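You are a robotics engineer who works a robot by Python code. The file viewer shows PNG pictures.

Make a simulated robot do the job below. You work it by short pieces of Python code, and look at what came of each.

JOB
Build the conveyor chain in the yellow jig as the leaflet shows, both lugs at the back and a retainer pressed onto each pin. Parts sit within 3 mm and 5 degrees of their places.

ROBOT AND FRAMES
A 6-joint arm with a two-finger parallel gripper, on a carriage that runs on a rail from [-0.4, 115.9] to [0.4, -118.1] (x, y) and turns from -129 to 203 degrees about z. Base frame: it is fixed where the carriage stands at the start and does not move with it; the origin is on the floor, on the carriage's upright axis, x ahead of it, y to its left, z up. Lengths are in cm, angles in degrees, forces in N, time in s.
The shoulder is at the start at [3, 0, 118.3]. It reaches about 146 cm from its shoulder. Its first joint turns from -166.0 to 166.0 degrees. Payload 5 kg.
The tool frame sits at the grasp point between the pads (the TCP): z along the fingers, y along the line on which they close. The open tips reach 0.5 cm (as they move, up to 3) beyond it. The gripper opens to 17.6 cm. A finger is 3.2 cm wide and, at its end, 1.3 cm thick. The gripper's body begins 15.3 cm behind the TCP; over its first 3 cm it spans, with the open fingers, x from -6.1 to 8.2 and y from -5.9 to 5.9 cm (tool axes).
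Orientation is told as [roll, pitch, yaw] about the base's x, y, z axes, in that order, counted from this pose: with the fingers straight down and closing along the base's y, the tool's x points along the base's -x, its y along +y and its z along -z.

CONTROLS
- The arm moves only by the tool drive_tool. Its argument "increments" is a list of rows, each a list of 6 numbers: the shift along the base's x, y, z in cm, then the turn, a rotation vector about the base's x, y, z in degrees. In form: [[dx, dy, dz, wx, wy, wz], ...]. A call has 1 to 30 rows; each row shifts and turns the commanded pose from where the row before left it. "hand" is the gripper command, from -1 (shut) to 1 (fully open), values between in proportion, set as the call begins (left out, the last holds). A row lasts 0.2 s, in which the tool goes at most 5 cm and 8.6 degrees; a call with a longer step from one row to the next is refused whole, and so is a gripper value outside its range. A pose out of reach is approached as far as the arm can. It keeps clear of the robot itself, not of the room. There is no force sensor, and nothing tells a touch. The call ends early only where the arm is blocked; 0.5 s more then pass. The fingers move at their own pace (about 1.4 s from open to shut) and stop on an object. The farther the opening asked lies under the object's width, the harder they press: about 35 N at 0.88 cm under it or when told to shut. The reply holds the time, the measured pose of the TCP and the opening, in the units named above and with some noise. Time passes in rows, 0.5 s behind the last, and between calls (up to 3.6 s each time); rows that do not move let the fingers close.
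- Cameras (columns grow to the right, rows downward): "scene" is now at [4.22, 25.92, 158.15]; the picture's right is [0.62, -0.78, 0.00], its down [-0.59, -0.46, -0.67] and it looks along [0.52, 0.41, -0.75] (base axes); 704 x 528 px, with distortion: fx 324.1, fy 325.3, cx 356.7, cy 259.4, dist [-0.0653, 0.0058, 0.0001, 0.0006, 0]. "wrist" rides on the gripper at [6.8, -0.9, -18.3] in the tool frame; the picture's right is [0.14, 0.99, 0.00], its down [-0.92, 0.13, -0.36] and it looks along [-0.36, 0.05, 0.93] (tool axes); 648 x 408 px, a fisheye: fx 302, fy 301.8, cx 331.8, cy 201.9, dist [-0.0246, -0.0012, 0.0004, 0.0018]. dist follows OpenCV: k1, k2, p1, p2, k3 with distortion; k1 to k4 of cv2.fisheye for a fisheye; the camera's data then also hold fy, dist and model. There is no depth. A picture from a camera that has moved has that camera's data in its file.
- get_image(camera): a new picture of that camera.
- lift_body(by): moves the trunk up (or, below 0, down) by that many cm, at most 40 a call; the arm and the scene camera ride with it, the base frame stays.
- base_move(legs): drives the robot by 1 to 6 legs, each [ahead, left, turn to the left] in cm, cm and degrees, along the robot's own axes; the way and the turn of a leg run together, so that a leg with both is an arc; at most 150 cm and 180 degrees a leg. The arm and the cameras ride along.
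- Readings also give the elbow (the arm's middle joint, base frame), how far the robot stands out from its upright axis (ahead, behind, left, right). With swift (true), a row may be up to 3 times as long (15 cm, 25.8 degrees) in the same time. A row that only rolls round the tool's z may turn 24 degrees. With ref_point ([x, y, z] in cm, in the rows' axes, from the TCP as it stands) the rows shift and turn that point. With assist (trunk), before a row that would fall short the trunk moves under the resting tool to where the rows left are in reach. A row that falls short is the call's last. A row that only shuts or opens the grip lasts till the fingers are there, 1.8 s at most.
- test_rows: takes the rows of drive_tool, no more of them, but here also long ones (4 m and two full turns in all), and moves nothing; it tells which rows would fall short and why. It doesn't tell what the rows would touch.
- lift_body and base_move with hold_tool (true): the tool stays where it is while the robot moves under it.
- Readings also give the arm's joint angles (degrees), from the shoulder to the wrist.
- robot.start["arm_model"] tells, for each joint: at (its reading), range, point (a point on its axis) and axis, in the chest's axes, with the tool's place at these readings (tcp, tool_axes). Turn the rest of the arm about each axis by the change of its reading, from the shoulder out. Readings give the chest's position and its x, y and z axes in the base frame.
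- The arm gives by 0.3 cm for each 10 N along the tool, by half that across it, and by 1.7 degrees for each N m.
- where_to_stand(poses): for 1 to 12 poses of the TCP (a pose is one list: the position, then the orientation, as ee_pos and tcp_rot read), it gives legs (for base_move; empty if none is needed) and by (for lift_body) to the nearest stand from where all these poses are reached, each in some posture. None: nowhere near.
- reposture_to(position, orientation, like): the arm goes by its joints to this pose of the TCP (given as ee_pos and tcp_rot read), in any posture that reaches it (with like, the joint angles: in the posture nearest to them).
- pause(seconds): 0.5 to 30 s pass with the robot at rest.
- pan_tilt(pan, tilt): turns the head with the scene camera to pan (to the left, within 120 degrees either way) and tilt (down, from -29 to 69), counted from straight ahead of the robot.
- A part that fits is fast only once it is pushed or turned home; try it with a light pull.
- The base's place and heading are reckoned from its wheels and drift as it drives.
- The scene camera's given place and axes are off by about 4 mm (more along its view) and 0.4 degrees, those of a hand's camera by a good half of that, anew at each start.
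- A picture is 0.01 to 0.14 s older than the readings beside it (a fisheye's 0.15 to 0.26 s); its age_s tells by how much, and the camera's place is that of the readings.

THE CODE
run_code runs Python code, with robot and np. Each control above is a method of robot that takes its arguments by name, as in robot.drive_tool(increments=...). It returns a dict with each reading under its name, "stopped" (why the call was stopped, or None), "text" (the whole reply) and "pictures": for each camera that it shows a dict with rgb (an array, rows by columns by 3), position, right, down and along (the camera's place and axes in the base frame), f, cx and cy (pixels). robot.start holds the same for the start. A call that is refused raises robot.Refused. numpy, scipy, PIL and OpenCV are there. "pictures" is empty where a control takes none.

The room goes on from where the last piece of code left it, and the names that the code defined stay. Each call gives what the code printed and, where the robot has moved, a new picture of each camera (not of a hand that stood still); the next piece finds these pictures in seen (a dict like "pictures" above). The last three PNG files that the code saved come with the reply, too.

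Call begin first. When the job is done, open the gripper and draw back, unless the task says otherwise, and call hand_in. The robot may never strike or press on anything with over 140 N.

Request:
begin()

```text
The code runs in /workdir/runs/start0.
time_s: 0.0
ee_pos: [73.45, 4.8, 110.58]
tcp_rot: [0.0, 0.1, 0.0]
grip_width: 17.58
joint angles: [-3.9, 27.5, 0.0, 107.3, 0.0, 45.2, 3.9]
elbow: [37.09, 2.19, 173.76]
trunk travel left (down, up): [-15.0, 20.0]
robot x, y, heading: [0.01, 0.1, 0.1]
stands out: [79.5, 24.7, 139.0, 141.1]
chest position: [0.08, -0.01, 118.32]
chest axes: [[1.0, 0.0, 0.0], [0.0, 1.0, 0.0], [0.0, 0.0, 1.0]]
head pan, tilt: [38.3, 48.3]
at 0 s; pictures: scene, wrist
```

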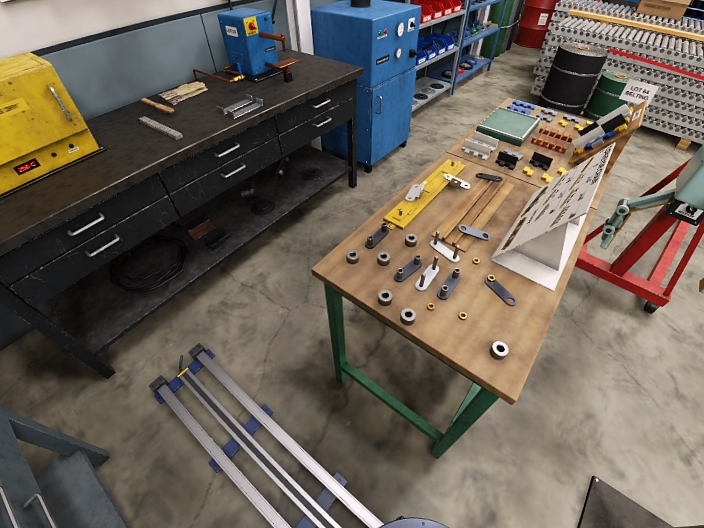

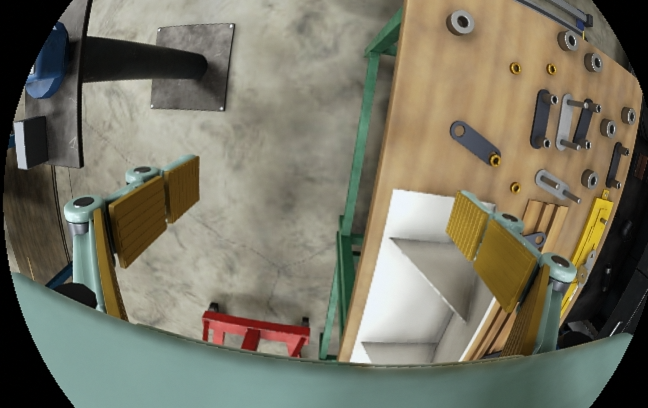

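```python
import cv2, json
from PIL import Image
s=robot.start
for k,v in s.items():
    if k!='pictures': print(k, v)
for c,p in s['pictures'].items():
    print(c,{k:v for k,v in p.items() if k!='rgb'})
im=s['pictures']['scene']['rgb']
Image.fromarray(im[90:410,300:660]).resize((1440,1280),Image.LANCZOS).save('a.png')
```

```text
stopped None
text time_s: 0.0
ee_pos: [73.45, 4.8, 110.58]
tcp_rot: [0.0, 0.1, 0.0]
grip_width: 17.58
joint angles: [-3.9, 27.5, 0.0, 107.3, 0.0, 45.2, 3.9]
elbow: [37.09, 2.19, 173.76]
trunk travel left (down, up): [-15.0, 20.0]
robot x, y, heading: [0.01, 0.1, 0.1]
stands out: [79.5, 24.7, 139.0, 141.1]
chest position: [0.08, -0.01, 118.32]
chest axes: [[1.0, 0.0, 0.0], [0.0, 1.0, 0.0], [0.0, 0.0, 1.0]]
head pan, tilt: [38.3, 48.3]
time_s 0.0
ee_pos [73.45, 4.8, 110.58]
tcp_rot [0.0, 0.1, 0.0]
grip_width 17.58
joint angles [-3.9, 27.5, 0.0, 107.3, 0.0, 45.2, 3.9]
elbow [37.09, 2.19, 173.76]
trunk travel left (down, up) [-15.0, 20.0]
robot x, y, heading [0.01, 0.1, 0.1]
stands out [79.5, 24.7, 139.0, 141.1]
chest position [0.08, -0.01, 118.32]
chest axes [[1.0, 0.0, 0.0], [0.0, 1.0, 0.0], [0.0, 0.0, 1.0]]
head pan, tilt [38.3, 48.3]
arm_model {'at': [-3.85, 27.48, 0.0, 107.3, -0.01, 45.22, 3.85], 'range': [[-164.0, 164.0], [-84.0, 118.0], [0.0, 0.0], [2.0, 147.0], [-164.0, 164.0], [-115.0, 115.0], [-172.0, 172.0]], 'point': [[3.0, 0.0, -17.8], [3.0, 0.0, 0.0], [11.97, 0.6, 17.29], [36.89, 2.28, 55.56], [50.71, 3.21, 48.15], [73.37, 4.74, 25.62], [73.37, 4.74, 18.62]], 'axis': [[0.0, 0.0, -1.0], [-0.0671, 0.9977, 0.0], [0.0, 0.0, 0.0], [-0.0671, 0.9977, 0.0], [0.7083, 0.0477, -0.7043], [-0.0672, 0.9977, -0.0001], [0.0, -0.0001, -1.0]], 'slides': [False, False, False, False, False, False, False], 'tcp': [73.37, 4.73, -7.68], 'tool_axes': [[-1.0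, 0.0, 0.0], [0.0, 1.0, -0.0001], [0.0, -0.0001, -1.0]]}
scene {'position': array([  4.22,  25.92, 158.15]), 'right': array([ 0.6202, -0.7844,  0.    ]), 'down': array([-0.5858, -0.4632, -0.6651]), 'along': array([ 0.5217,  0.4125, -0.7468]), 'f': 324.1, 'cx': 356.7, 'cy': 259.4, 'fy': 325.3, 'dist': array([-0.0653,  0.0058,  0.0001,  0.0006,  0.    ]), 'model': 'radial', 'age_s': 0.033}
wrist {'position': array([ 66.58,   3.83, 128.91]), 'right': array([-1.387e-01,  9.903e-01,  6.000e-04]), 'down': array([0.9229, 0.129 , 0.3628]), 'along': array([ 0.3592,  0.0509, -0.9318]), 'f': 302.0, 'cx': 331.8, 'cy': 201.9, 'fy': 301.8, 'dist': array([-0.0246, -0.0012,  0.0004,  0.0018]), 'model': 'fisheye', 'age_s': 0.204}
at 0 s; pictures: a.png
```

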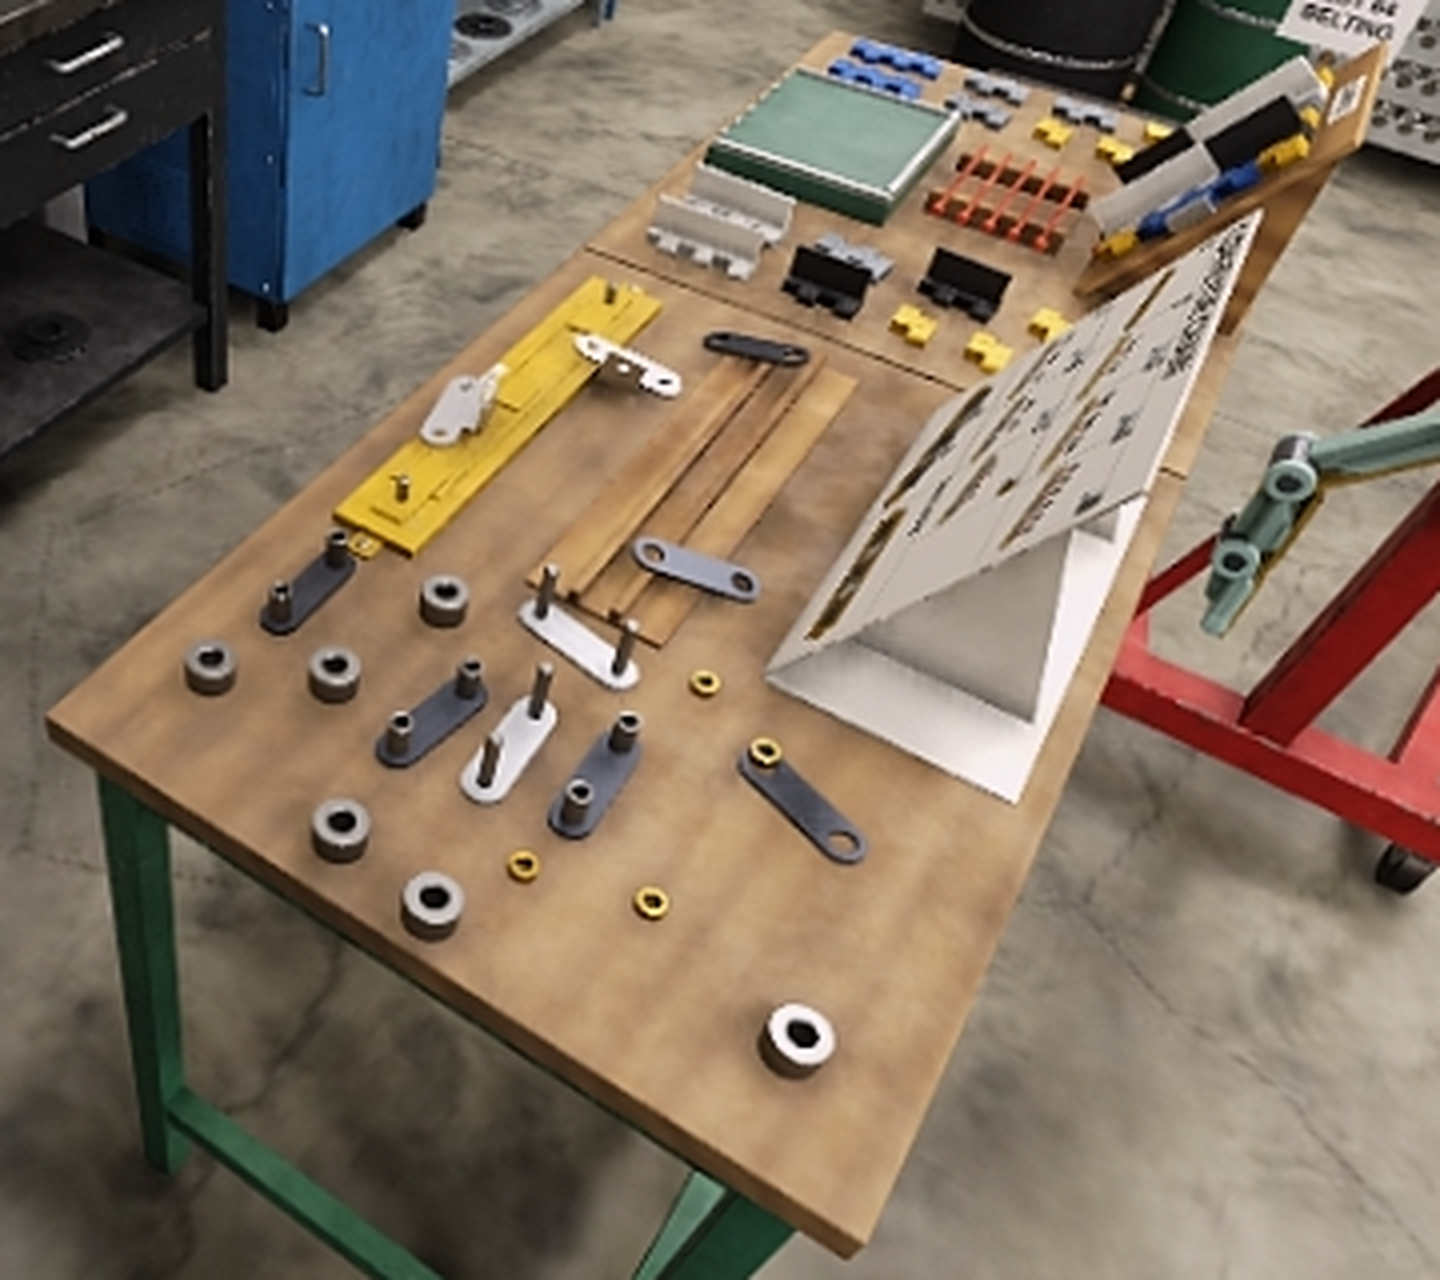

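```python
from scipy.spatial.transform import Rotation as Rot
def K(p): return np.array([[p['f'],0,p['cx']],[0,p.get('fy',p['f']),p['cy']],[0,0,1.]])
def Rm(p): 
    M=np.array([p['right'],p['down'],p['along']],float).T
    u,_,vt=np.linalg.svd(M); return u@vt
def rays(p,uv):
    uv=np.array(uv,float).reshape(-1,1,2)
    if p['model']=='fisheye':
        x=(uv[:,0,0]-p['cx'])/p['f']; y=(uv[:,0,1]-p['cy'])/p['fy']
        td=np.hypot(x,y); t=td.copy(); k=p['dist']
        for i in range(20):
            t=td/(1+k[0]*t**2+k[1]*t**4+k[2]*t**6+k[3]*t**8)
        s=np.sin(t)/np.maximum(td,1e-9)
        d=np.c_[x*s,y*s,np.cos(t)]
    else:
        n=cv2.undistortPointsIter(uv,K(p),np.array(p['dist'],float),None,None,(3,50,1e-9))[:,0]
        d=np.c_[n,np.ones(len(n))]; d/=np.linalg.norm(d,axis=1)[:,None]
    return d@Rm(p).T
def proj(p,X):
    X=np.array(X,float).reshape(-1,3)
    c=(X-p['position'])@Rm(p)
    k=p['dist']
    if p['model']=='fisheye':
        r=np.hypot(c[:,0],c[:,1]); t=np.arctan2(r,c[:,2])
        td=t*(1+k[0]*t**2+k[1]*t**4+k[2]*t**6+k[3]*t**8)
        s=td/np.maximum(r,1e-9)
        return np.c_[p['cx']+p['f']*c[:,0]*s,p['cy']+p['fy']*c[:,1]*s]
    x=c[:,0]/c[:,2];y=c[:,1]/c[:,2];r2=x*x+y*y
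    f=1+k[0]*r2+k[1]*r2**2+k[4]*r2**3
    xd=x*f+2*k[2]*x*y+k[3]*(r2+2*x*x); yd=y*f+k[2]*(r2+2*y*y)+2*k[3]*x*y
    return np.c_[p['cx']+p['f']*xd,p['cy']+p['fy']*yd]
def onz(p,uv,z):
    d=rays(p,uv); t=(z-p['position'][2])/d[:,2]
    return p['position']+d*t[:,None]
def tri(obs):
    A=np.zeros((3,3));b=np.zeros(3)
    for p,uv in obs:
        d=rays(p,uv)[0];M=np.eye(3)-np.outer(d,d);A+=M;b+=M@p['position']
    X=np.linalg.solve(A,b)
    return X,[np.round(proj(p,X)[0]-uv,1) for p,uv in obs]
np.set_printoptions(precision=2,suppress=True,linewidth=160)
S0=s['pictures']['scene'];W0=s['pictures']['wrist']
print(tri([(S0,(499.5,348)),(W0,(460,20))]))
print(tri([(S0,(462.5,315)),(W0,(515.5,68))]))
print(tri([(S0,(476,260)),(W0,(515.5,187))]))
for n,uv in dict(c1=(312,269),c2=(514,400),jig1=(384,218),jig2=(403,227),jig3=(449,160),jig4=(465,166),leaf1=(491,260),leaf2=(554,290),farL=(446,152),farR=(596,208)).items():
    print(n,onz(S0,uv,75))
```

```text
(array([52.44, 20.6 , 87.51]), [array([0.6, 0.9]), array([1.4, 1. ])])
(array([56.46, 32.06, 86.01]), [array([0.2, 0.4]), array([0.5, 0.5])])
(array([76.06, 37.32, 86.31]), [array([0.2, 0.8]), array([0.9, 1.1])])
c1 [[49.65 80.94 75.  ]]
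c2 [[49.75 11.2  75.  ]]
jig1 [[85.69 76.83 75.  ]]
jig2 [[85.96 68.26 75.  ]]
jig3 [[139.61  76.59  75.  ]]
jig4 [[139.71  68.27  75.  ]]
leaf1 [[90.97 35.16 75.  ]]
leaf2 [[91.6  13.47 75.  ]]
farL [[145.35  81.18  75.  ]]
farR [[146.78  11.23  75.  ]]
at 0 s; pictures: none, as the robot has not moved
```

```python
R0=np.diag([-1.,1,-1])
def RR(rpy): return Rot.from_euler('xyz',rpy,degrees=True).as_matrix()@R0
def rpy_of(R): return Rot.from_matrix(R@R0.T).as_euler('xyz',degrees=True)
last=dict(robot.start)
def upd(r):
    global last
    if 'ee_pos' in r: last=r
    if r.get('stopped'): print('STOPPED',r['stopped'])
    return r
def pose(): return np.array(last['ee_pos'],float),RR(last['tcp_rot'])
def st(): print('t',last['time_s'],'pos',last['ee_pos'],'rot',last['tcp_rot'],'grip',last['grip_width'],'J',last['joint angles'])
def mkrows(dp,dw,step=4.5,astep=8.0):
    n=max(1,int(np.ceil(max(np.linalg.norm(dp)/step,np.linalg.norm(dw)/astep))))
    return [list(map(float,np.r_[dp,dw]/n))]*n
def drive(rows,hand=None,**kw):
    for i in range(0,len(rows),30):
        a=dict(increments=rows[i:i+30],**kw)
        if hand is not None: a['hand']=float(hand)
        r=upd(robot.drive_tool(**a))
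        if r.get('stopped'): break
    return r
def rel(dp,dw=(0,0,0),step=4.5,hand=None):
    return drive(mkrows(np.array(dp,float),np.array(dw,float),step),hand)
def goto(p,rpy=None,step=4.5,hand=None,astep=8.0):
    p0,Rc=pose()
    dw=np.zeros(3) if rpy is None else Rot.from_matrix(RR(rpy)@Rc.T).as_rotvec(degrees=True)
    return drive(mkrows(np.array(p,float)-p0,dw,step,astep),hand)
print(onz(S0,[(586,213),(615,142)],112))
r=rel([-5,0,22]); st(); print(r['text'])
r=upd(robot.base_move(legs=[[0,50,0]])); print(r['text'])
```

```text
[[ 79.8   19.29 112.  ]
 [122.35  19.45 112.  ]]
t 1.7 pos [68.44, 4.64, 132.67] rot [0.1, -0.4, 0.1] grip 17.58 J [-4.2, 14.1, 0.0, 98.8, 0.0, 66.6, 4.2]
time_s: 1.7
ee_pos: [68.44, 4.64, 132.67]
tcp_rot: [0.1, -0.4, 0.1]
grip_width: 17.58
joint angles: [-4.2, 14.1, 0.0, 98.8, 0.0, 66.6, 4.2]
elbow: [23.07, 1.36, 180.24]
joints allow a turn about the tool's z of: [160.0, -170.0]
trunk travel left (down, up): [-15.0, 20.0]
robot x, y, heading: [0.01, 0.1, 0.1]
stands out: [74.4, 24.7, 139.0, 141.1]
chest position: [0.11, 0.0, 118.32]
chest axes: [[1.0, 0.0, -0.0003], [0.0, 1.0, -0.0001], [0.0003, 0.0001, 1.0]]
head pan, tilt: [38.3, 48.3]
time_s: 5.0
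ee_pos: [68.32, 54.79, 132.64]
tcp_rot: [0.0, -0.1, -0.1]
grip_width: 17.58
joint angles: [-4.1, 14.4, 0.0, 98.6, 0.0, 67.1, 4.1]
elbow: [23.38, 51.63, 179.93]
trunk travel left (down, up): [-15.0, 20.0]
robot x, y, heading: [-0.31, 50.25, -0.4]
stands out: [74.5, 24.7, 88.7, 191.5]
chest position: [-0.07, 50.36, 118.28]
chest axes: [[1.0, -0.0022, 0.0], [0.0022, 1.0, 0.0], [0.0, 0.0, 1.0]]
head pan, tilt: [38.3, 48.3]
at 5 s; pictures: scene, wrist
```

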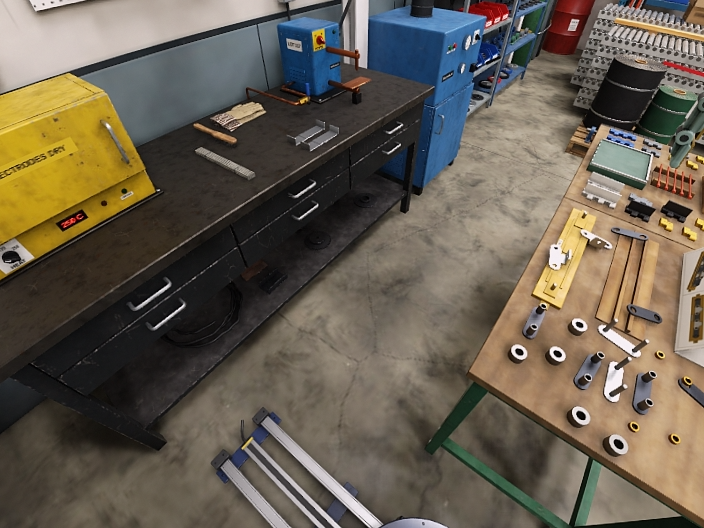

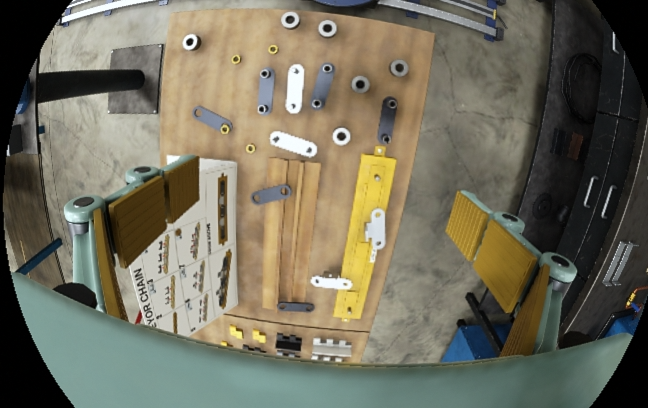

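```python
r=upd(robot.pan_tilt(pan=-20,tilt=42))
Rt=Rot.from_euler('x',-45,degrees=True).as_matrix()@RR([0,0,-90])
print(rpy_of(Rt))
cam=np.array([101,56,118.])
tcp=cam-Rt@np.array([6.8,-0.9,-18.3]); print(tcp)
p0,Rc=pose()
mid=np.array([95,55,128.])
rows=mkrows(mid-p0,Rot.from_matrix(Rt@Rc.T).as_rotvec(degrees=True))+mkrows(tcp-mid,np.zeros(3))
print(robot.test_rows(increments=rows)['text'])
```

```text
[ -0. -45. -90.]
[101.9   38.25 109.87]
every row is in reach
at 7 s; pictures: scene, wrist
```

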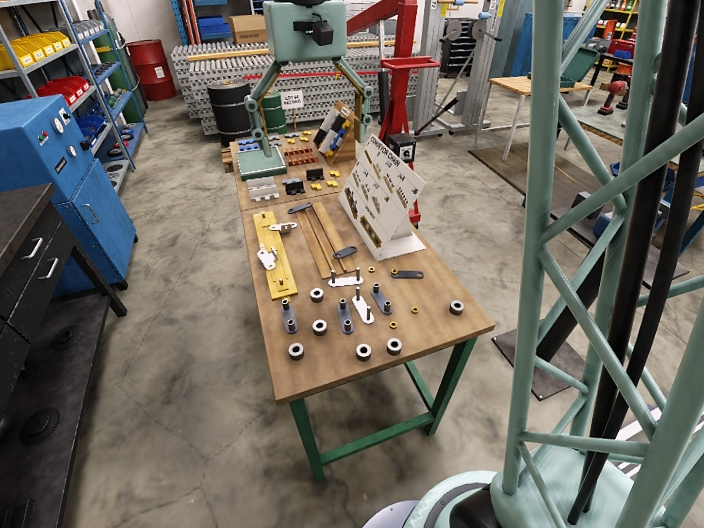

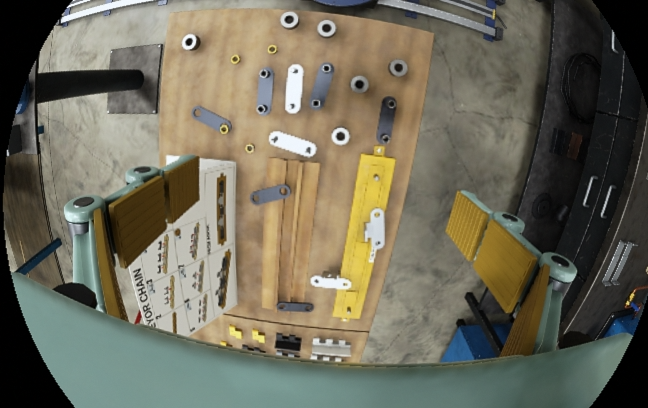

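```python
r=drive(rows); st()
def snap(c='wrist'):
    return robot.get_image(camera=c)['pictures'][c]
w=snap()
Image.fromarray(w['rgb'][::-1,::-1]).resize((1620,1020),Image.LANCZOS).save('a.png')
```

```text
t 10.9 pos [101.85, 38.24, 109.79] rot [-0.1, -45.2, -90.2] grip 17.58 J [-6.7, 55.7, 0.0, 62.1, -46.6, 75.5, 114.6]
at 11 s; pictures: scene, wrist, a.png
```

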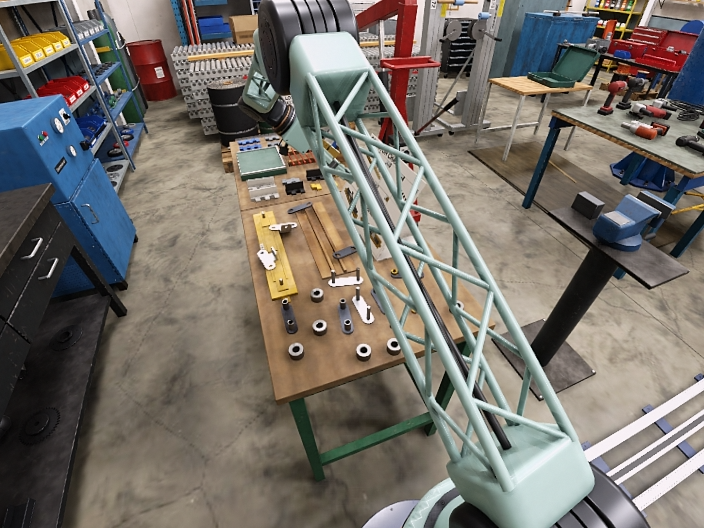

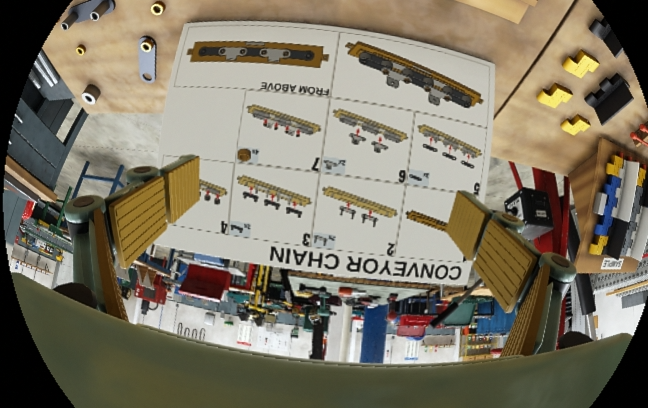

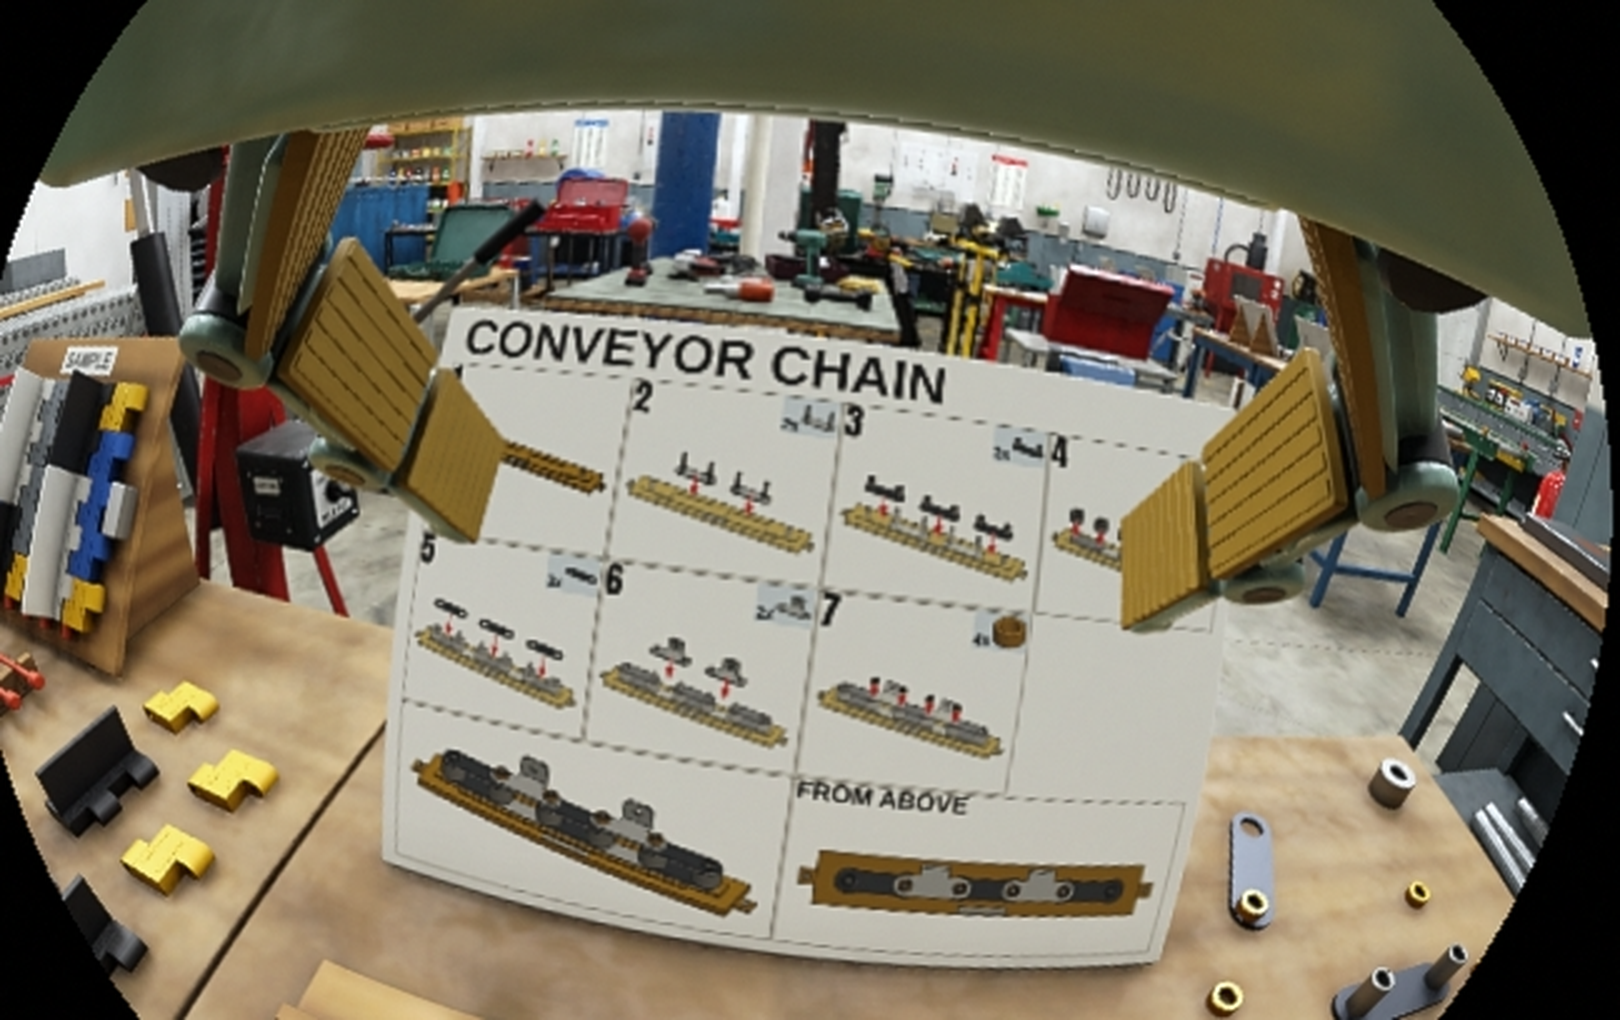

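```python
WL=w
def flip(u,v): return (647-(u/2.5-0.3),407-(v/2.5-0.3))
BR=flip(1160,963); BL=flip(383,858); TL=flip(452,307)
print(tri([(S0,(491.5,257)),(WL,BR)]))
print(tri([(S0,(615,142)),(WL,TL)]))
print(onz(WL,[BR,BL],86))
print(onz(S0,[(586,213)],112))
```

```text
(array([80.17, 34.81, 86.13]), [array([-2.2,  0.1]), array([1.8, 3.8])])
(array([122.36,  19.43, 111.7 ]), [array([-0.5,  0.9]), array([0.7, 1.9])])
[[ 79.98  35.39  86.  ]
 [121.44  35.35  86.  ]]
[[ 79.8   19.29 112.  ]]
at 11 s; pictures: none, as the robot has not moved
```

```python
def ortho(p,o,ex,ey,w,h,ppc):
    # o = top-left, ex right, ey down
    u,v=np.meshgrid((np.arange(int(w*ppc))+.5)/ppc,(np.arange(int(h*ppc))+.5)/ppc)
    X=np.array(o,float)+u[...,None]*np.array(ex,float)+v[...,None]*np.array(ey,float)
    uv=proj(p,X.reshape(-1,3)).reshape(u.shape+(2,)).astype(np.float32)
    return cv2.remap(p['rgb'],uv[...,0],uv[...,1],cv2.INTER_CUBIC)
def snapavg(n=3,c='wrist'):
    ps=[snap(c) for i in range(n)]
    p=dict(ps[-1]); p['rgb']=np.mean([q['rgb'].astype(float) for q in ps],0).round().astype(np.uint8)
    for k in ['position','right','down','along']: p[k]=np.mean([q[k] for q in ps],0)
    return p
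nl=np.array([0,.853,.522]); dl=np.array([0,.522,-.853])
base=np.array([101.85,38.24,109.79])-9*nl
goto(base+[9,0,0]-1*dl); w1=snapavg()
goto(base+[-9,0,0]-1*dl); w2=snapavg(); st()
Image.fromarray(ortho(w1,(122.5,19.4,111.8),(-1,0,0),dl,26,31,50)).save('a.png')
Image.fromarray(ortho(w2,(104.5,19.4,111.8),(-1,0,0),dl,26,31,50)).save('b.png')
```

```text
t 14.0 pos [92.85, 29.81, 105.84] rot [0.0, -44.9, -90.2] grip 17.58 J [-2.1, 49.1, 0.0, 82.8, -52.5, 63.0, 123.4]
at 14 s; pictures: scene, wrist, a.png, b.png
```

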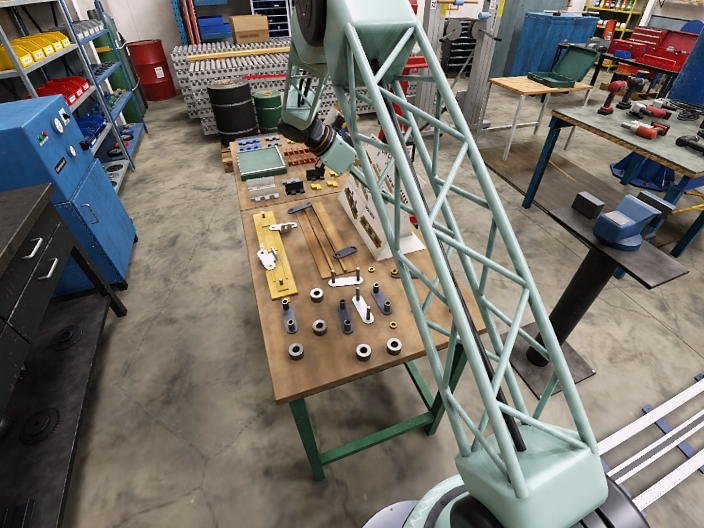

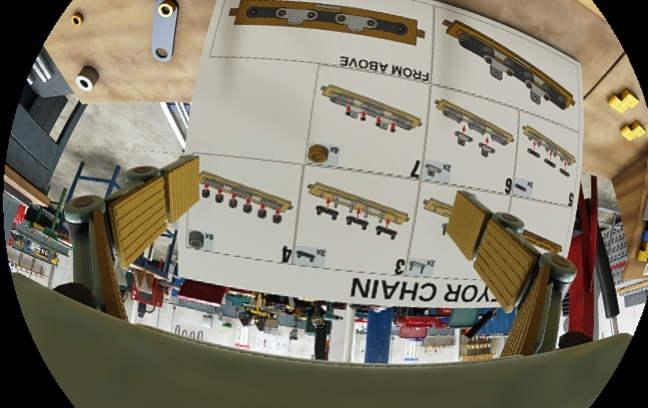

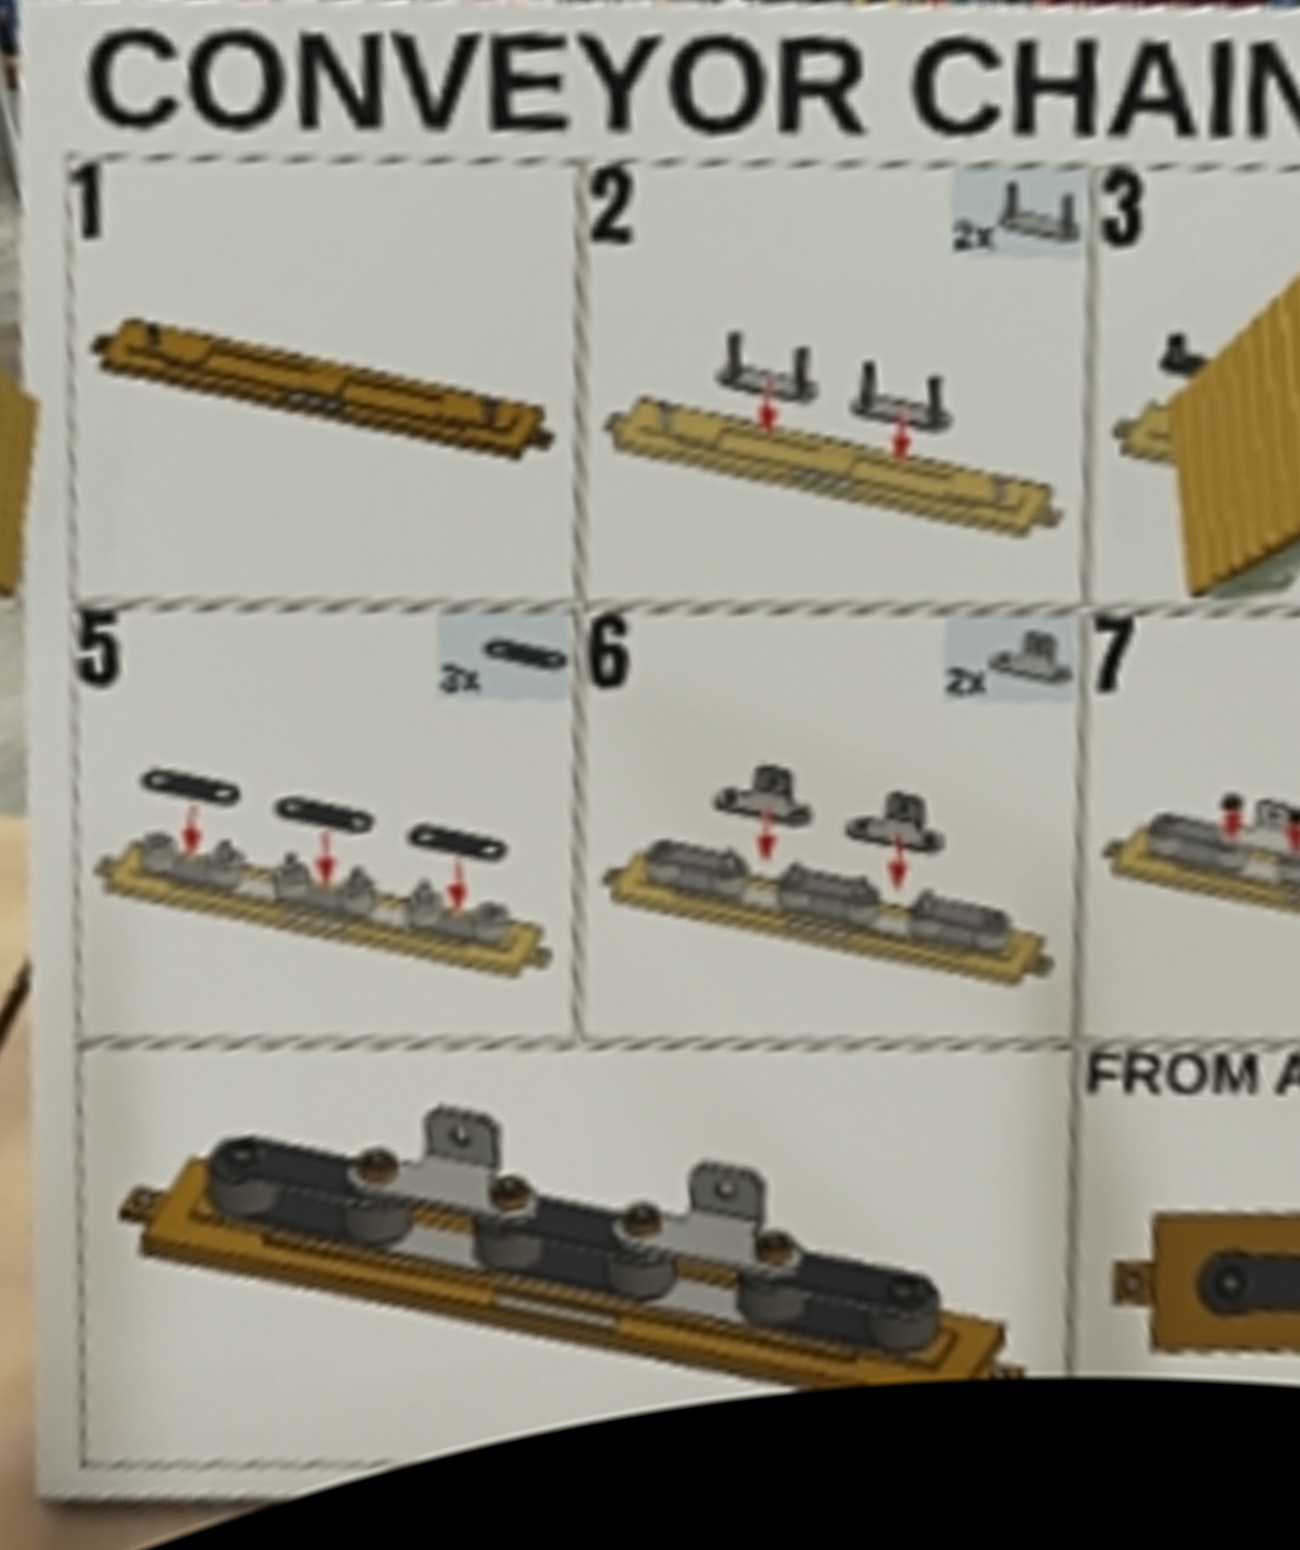

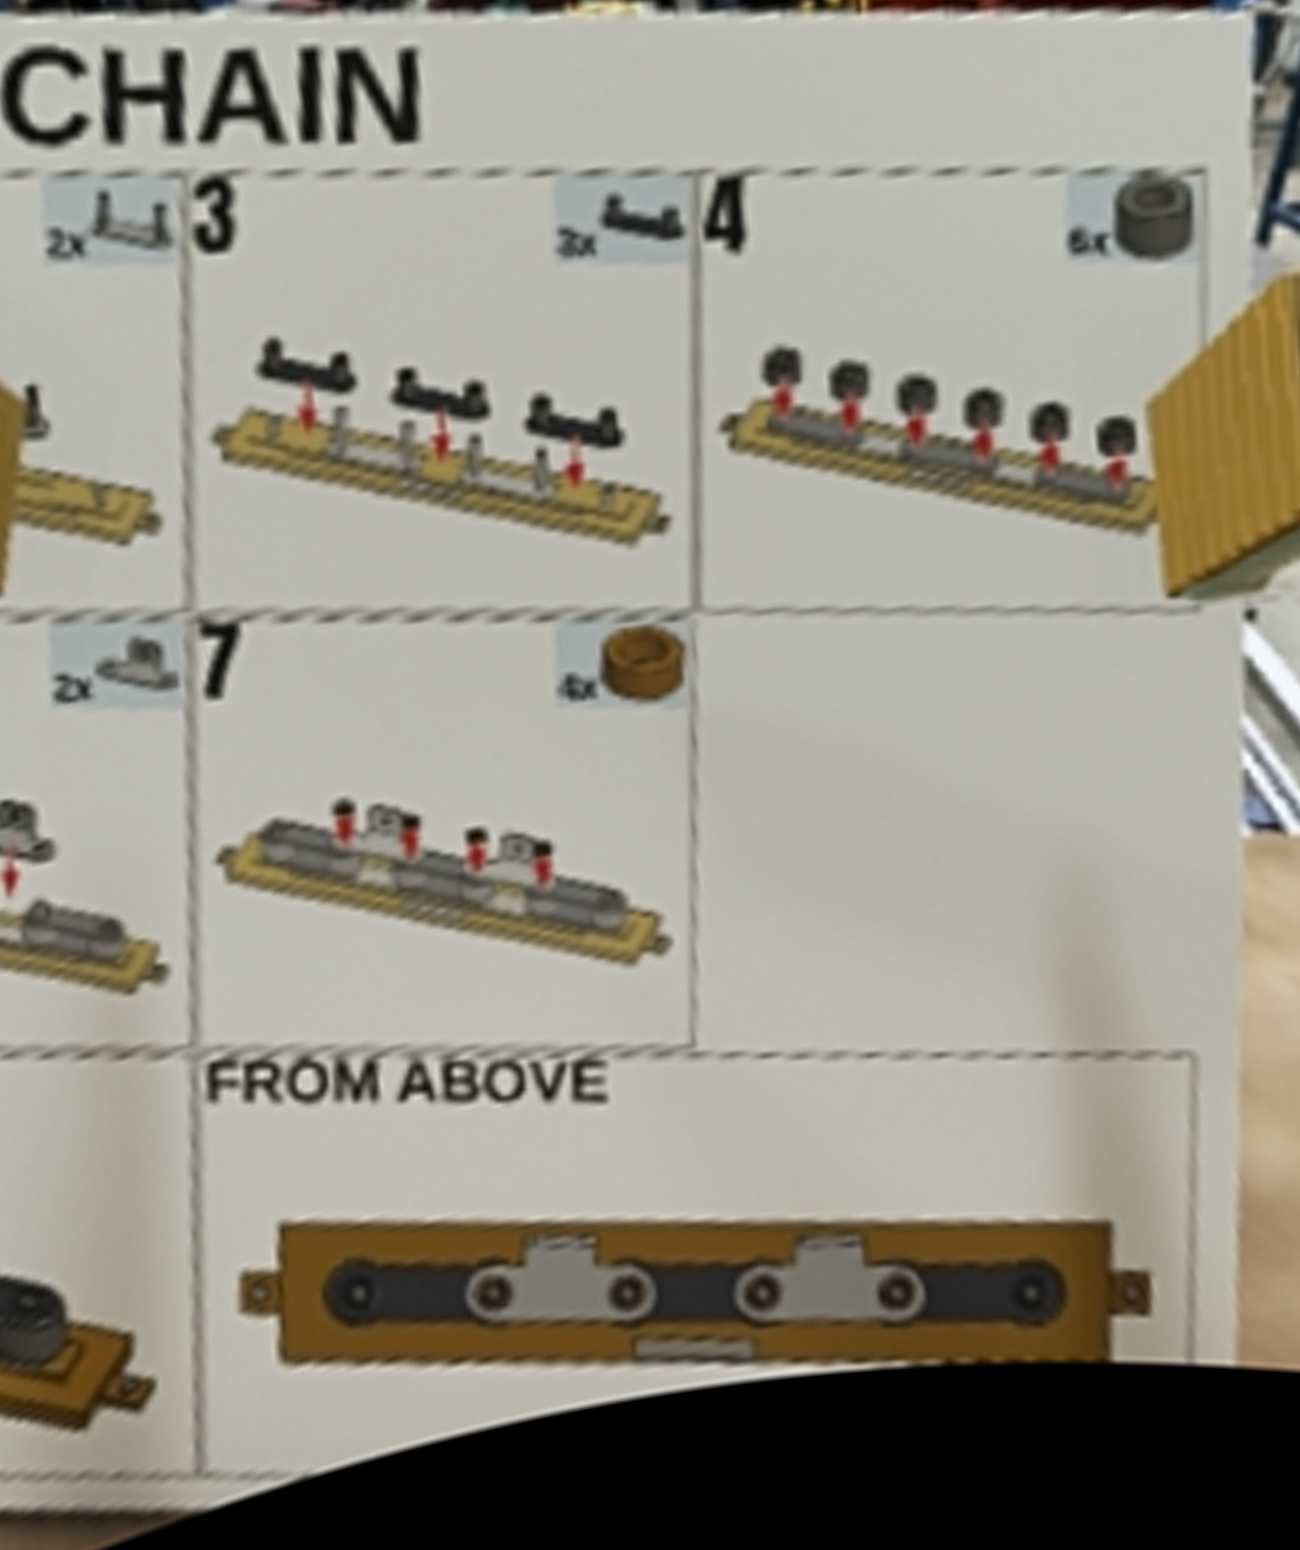

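```python
goto([95,50,115]); goto([100,60,103],[0,0,0]); st()
V={}
V['a']=snapavg()
def top(p,x0,x1,y0,y1,z,ppc=40,grid=True):
    # picture: right=-y... shown as seen from the front of the table: right=-x, up=-y
    im=ortho(p,(x1,y0,z),(-1,0,0),(0,1,0),x1-x0,y1-y0,ppc).copy()
    if grid:
        stp=1 if ppc>=70 else (2 if ppc>=35 else 5)
        for x in np.arange(np.ceil(x0/stp)*stp,x1,stp):
            u=int((x1-x)*ppc); cv2.line(im,(u,0),(u,8),(255,0,0),1); cv2.putText(im,str(int(x)),(u-10,22),0,0.45,(255,0,0),1)
        for y in np.arange(np.ceil(y0/stp)*stp,y1,stp):
            v=int((y-y0)*ppc); cv2.line(im,(0,v),(8,v),(255,0,0),1); cv2.putText(im,str(int(y)),(10,v+5),0,0.45,(255,0,0),1)
    return im
def save(im,n='a.png'): Image.fromarray(im).save(n)
save(top(V['a'],72,128,36,76,86.5,28))
goto([68,52,103],[0,0,0]); V['b']=snapavg()
save(top(V['b'],44,90,16,76,86,25),'b.png')
```

```text
t 19.1 pos [99.76, 59.79, 103.08] rot [-0.2, 0.1, 0.3] grip 17.58 J [-5.8, 52.0, 0.0, 66.3, -0.2, 61.8, 5.5]
at 21 s; pictures: scene, wrist, a.png, b.png
```

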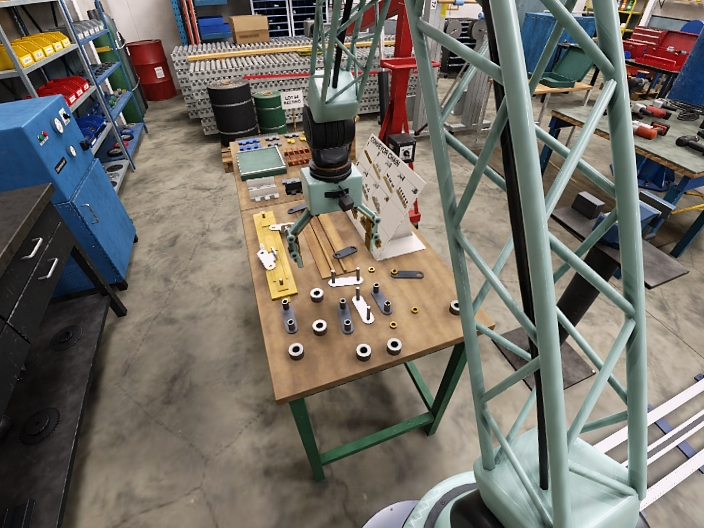

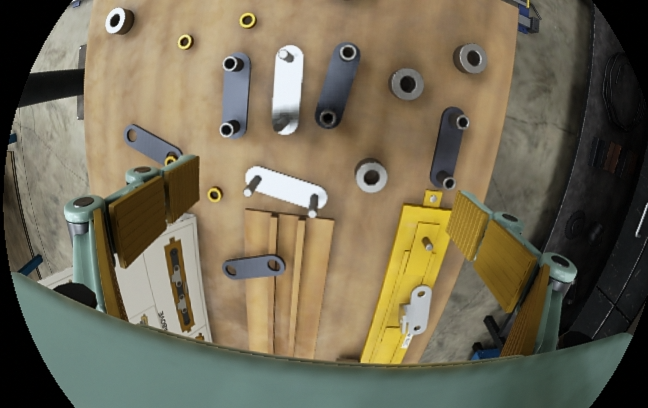

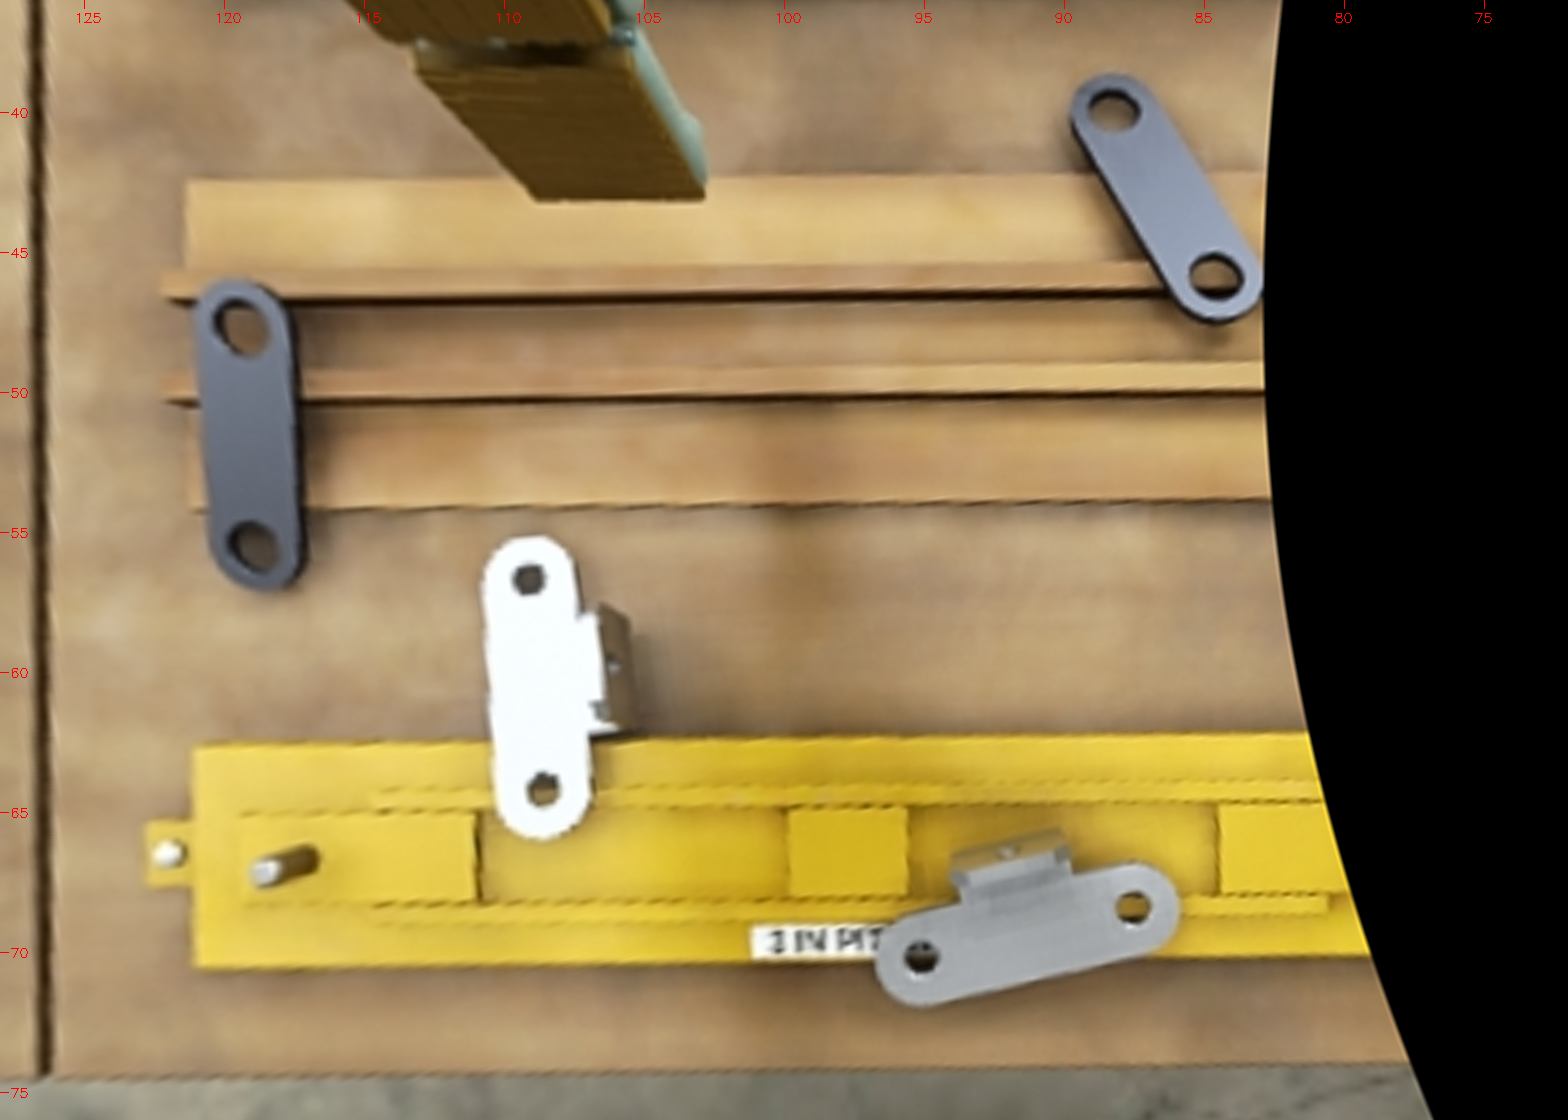

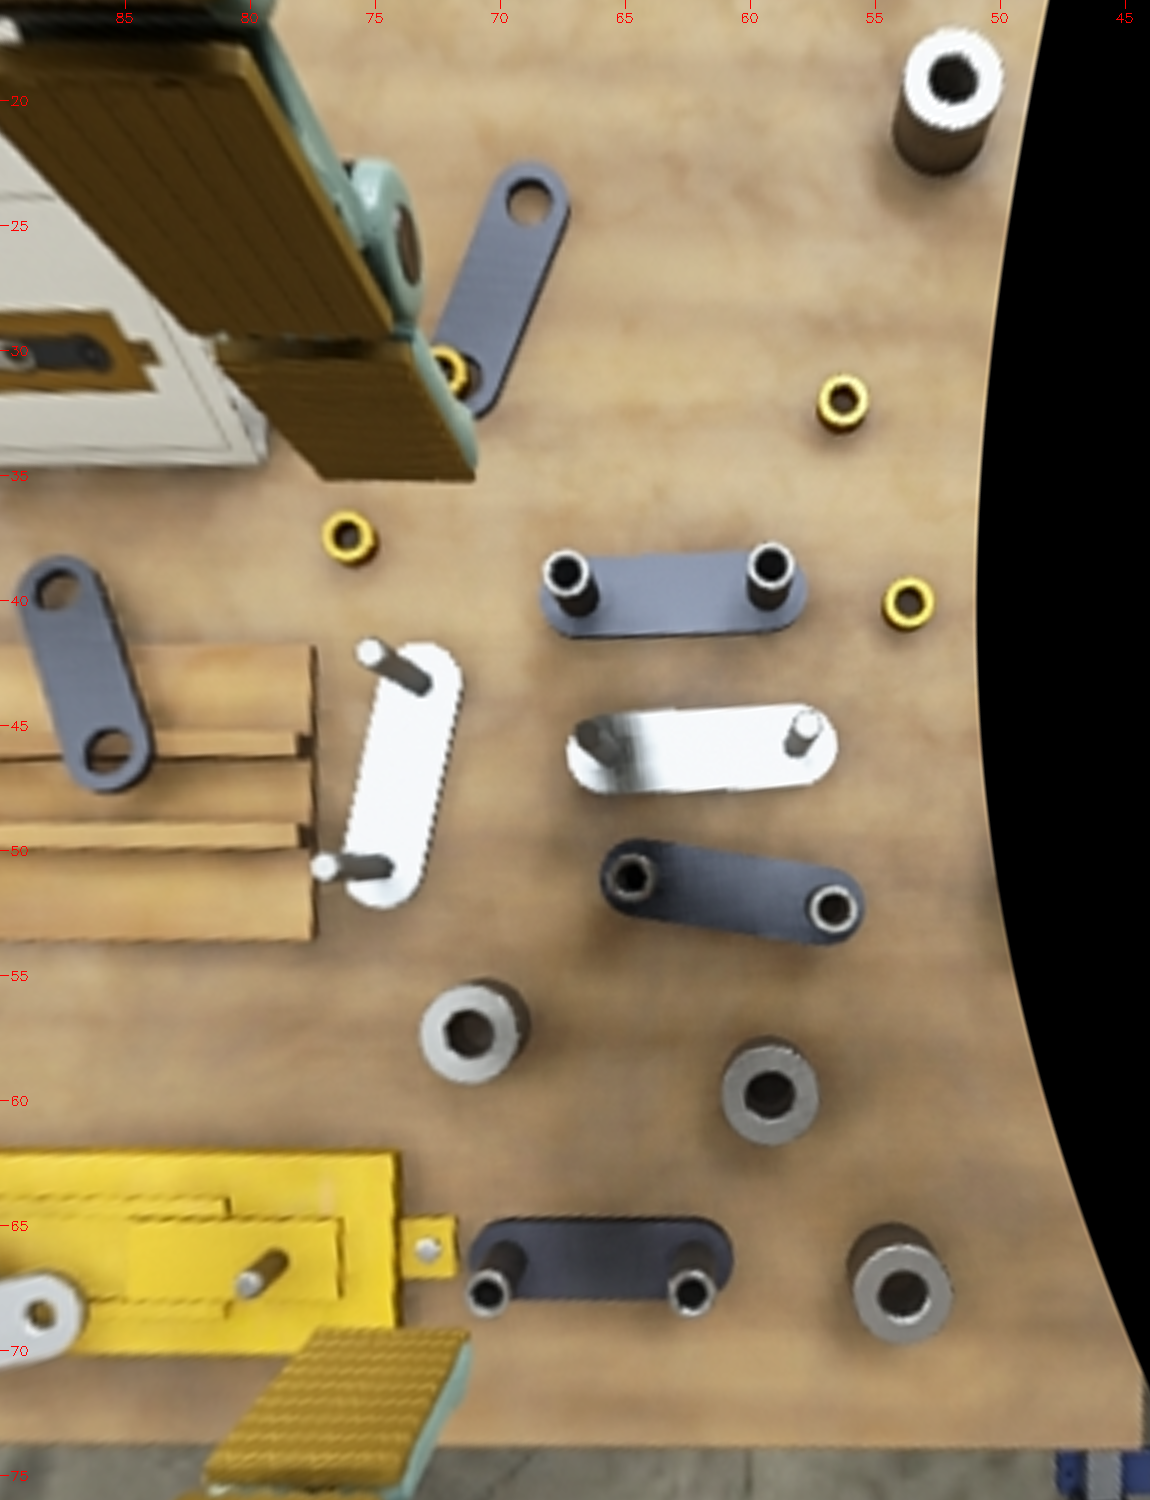

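```python
A=[]
for i in range(8):
    r=robot.get_image(camera='wrist'); p=r['pictures']['wrist']
    print({k:r[k] for k in r if k in('time_s','ee_pos','tcp_rot','grip_width')},np.round(p['position'],3),list(np.round(p['along'],4)))
print(r['text'])
G={}
for h in [0,-0.4,-0.6,-0.8,-1]:
    r=drive([[0]*6],hand=h); st(); G[h]=(snapavg(2),snap('scene'),dict(last))
save(np.vstack([np.hstack([cv2.resize(G[h][0]['rgb'][130:330,180:480],None,fx=2.5,fy=2.5,interpolation=cv2.INTER_CUBIC) for h in hs]) for hs in [(0,-0.6),(-0.8,-1)]]))
```

```text
{} [ 61.34  51.07 121.33] [np.float64(0.362), np.float64(0.0506), np.float64(-0.9308)]
{} [ 61.34  51.07 121.33] [np.float64(0.362), np.float64(0.0506), np.float64(-0.9308)]
{} [ 61.34  51.07 121.33] [np.float64(0.362), np.float64(0.0506), np.float64(-0.9308)]
{} [ 61.34  51.07 121.33] [np.float64(0.362), np.float64(0.0506), np.float64(-0.9308)]
{} [ 61.34  51.07 121.33] [np.float64(0.362), np.float64(0.0506), np.float64(-0.9308)]
{} [ 61.34  51.07 121.33] [np.float64(0.362), np.float64(0.0506), np.float64(-0.9308)]
{} [ 61.34  51.07 121.33] [np.float64(0.362), np.float64(0.0506), np.float64(-0.9308)]
{} [ 61.34  51.07 121.33] [np.float64(0.362), np.float64(0.0506), np.float64(-0.9308)]
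taken
t 22.5 pos [68.03, 51.99, 103.11] rot [0.2, 0.1, -0.3] grip 8.76 J [-1.5, 28.9, 0.0, 117.4, 0.3, 33.7, 1.5]
t 23.3 pos [68.02, 51.99, 103.11] rot [0.2, 0.1, -0.3] grip 5.25 J [-1.5, 28.9, 0.0, 117.4, 0.3, 33.8, 1.5]
t 23.9 pos [68.02, 51.99, 103.11] rot [0.2, 0.1, -0.3] grip 3.55 J [-1.5, 28.9, 0.0, 117.4, 0.3, 33.8, 1.5]
t 24.5 pos [68.02, 51.98, 103.11] rot [0.2, 0.1, -0.3] grip 1.75 J [-1.5, 28.9, 0.0, 117.4, 0.3, 33.8, 1.5]
t 25.3 pos [68.02, 51.99, 103.11] rot [0.2, 0.1, -0.3] grip 0.01 J [-1.5, 28.9, 0.0, 117.4, 0.3, 33.8, 1.5]
at 25 s; pictures: scene, wrist, a.png
```

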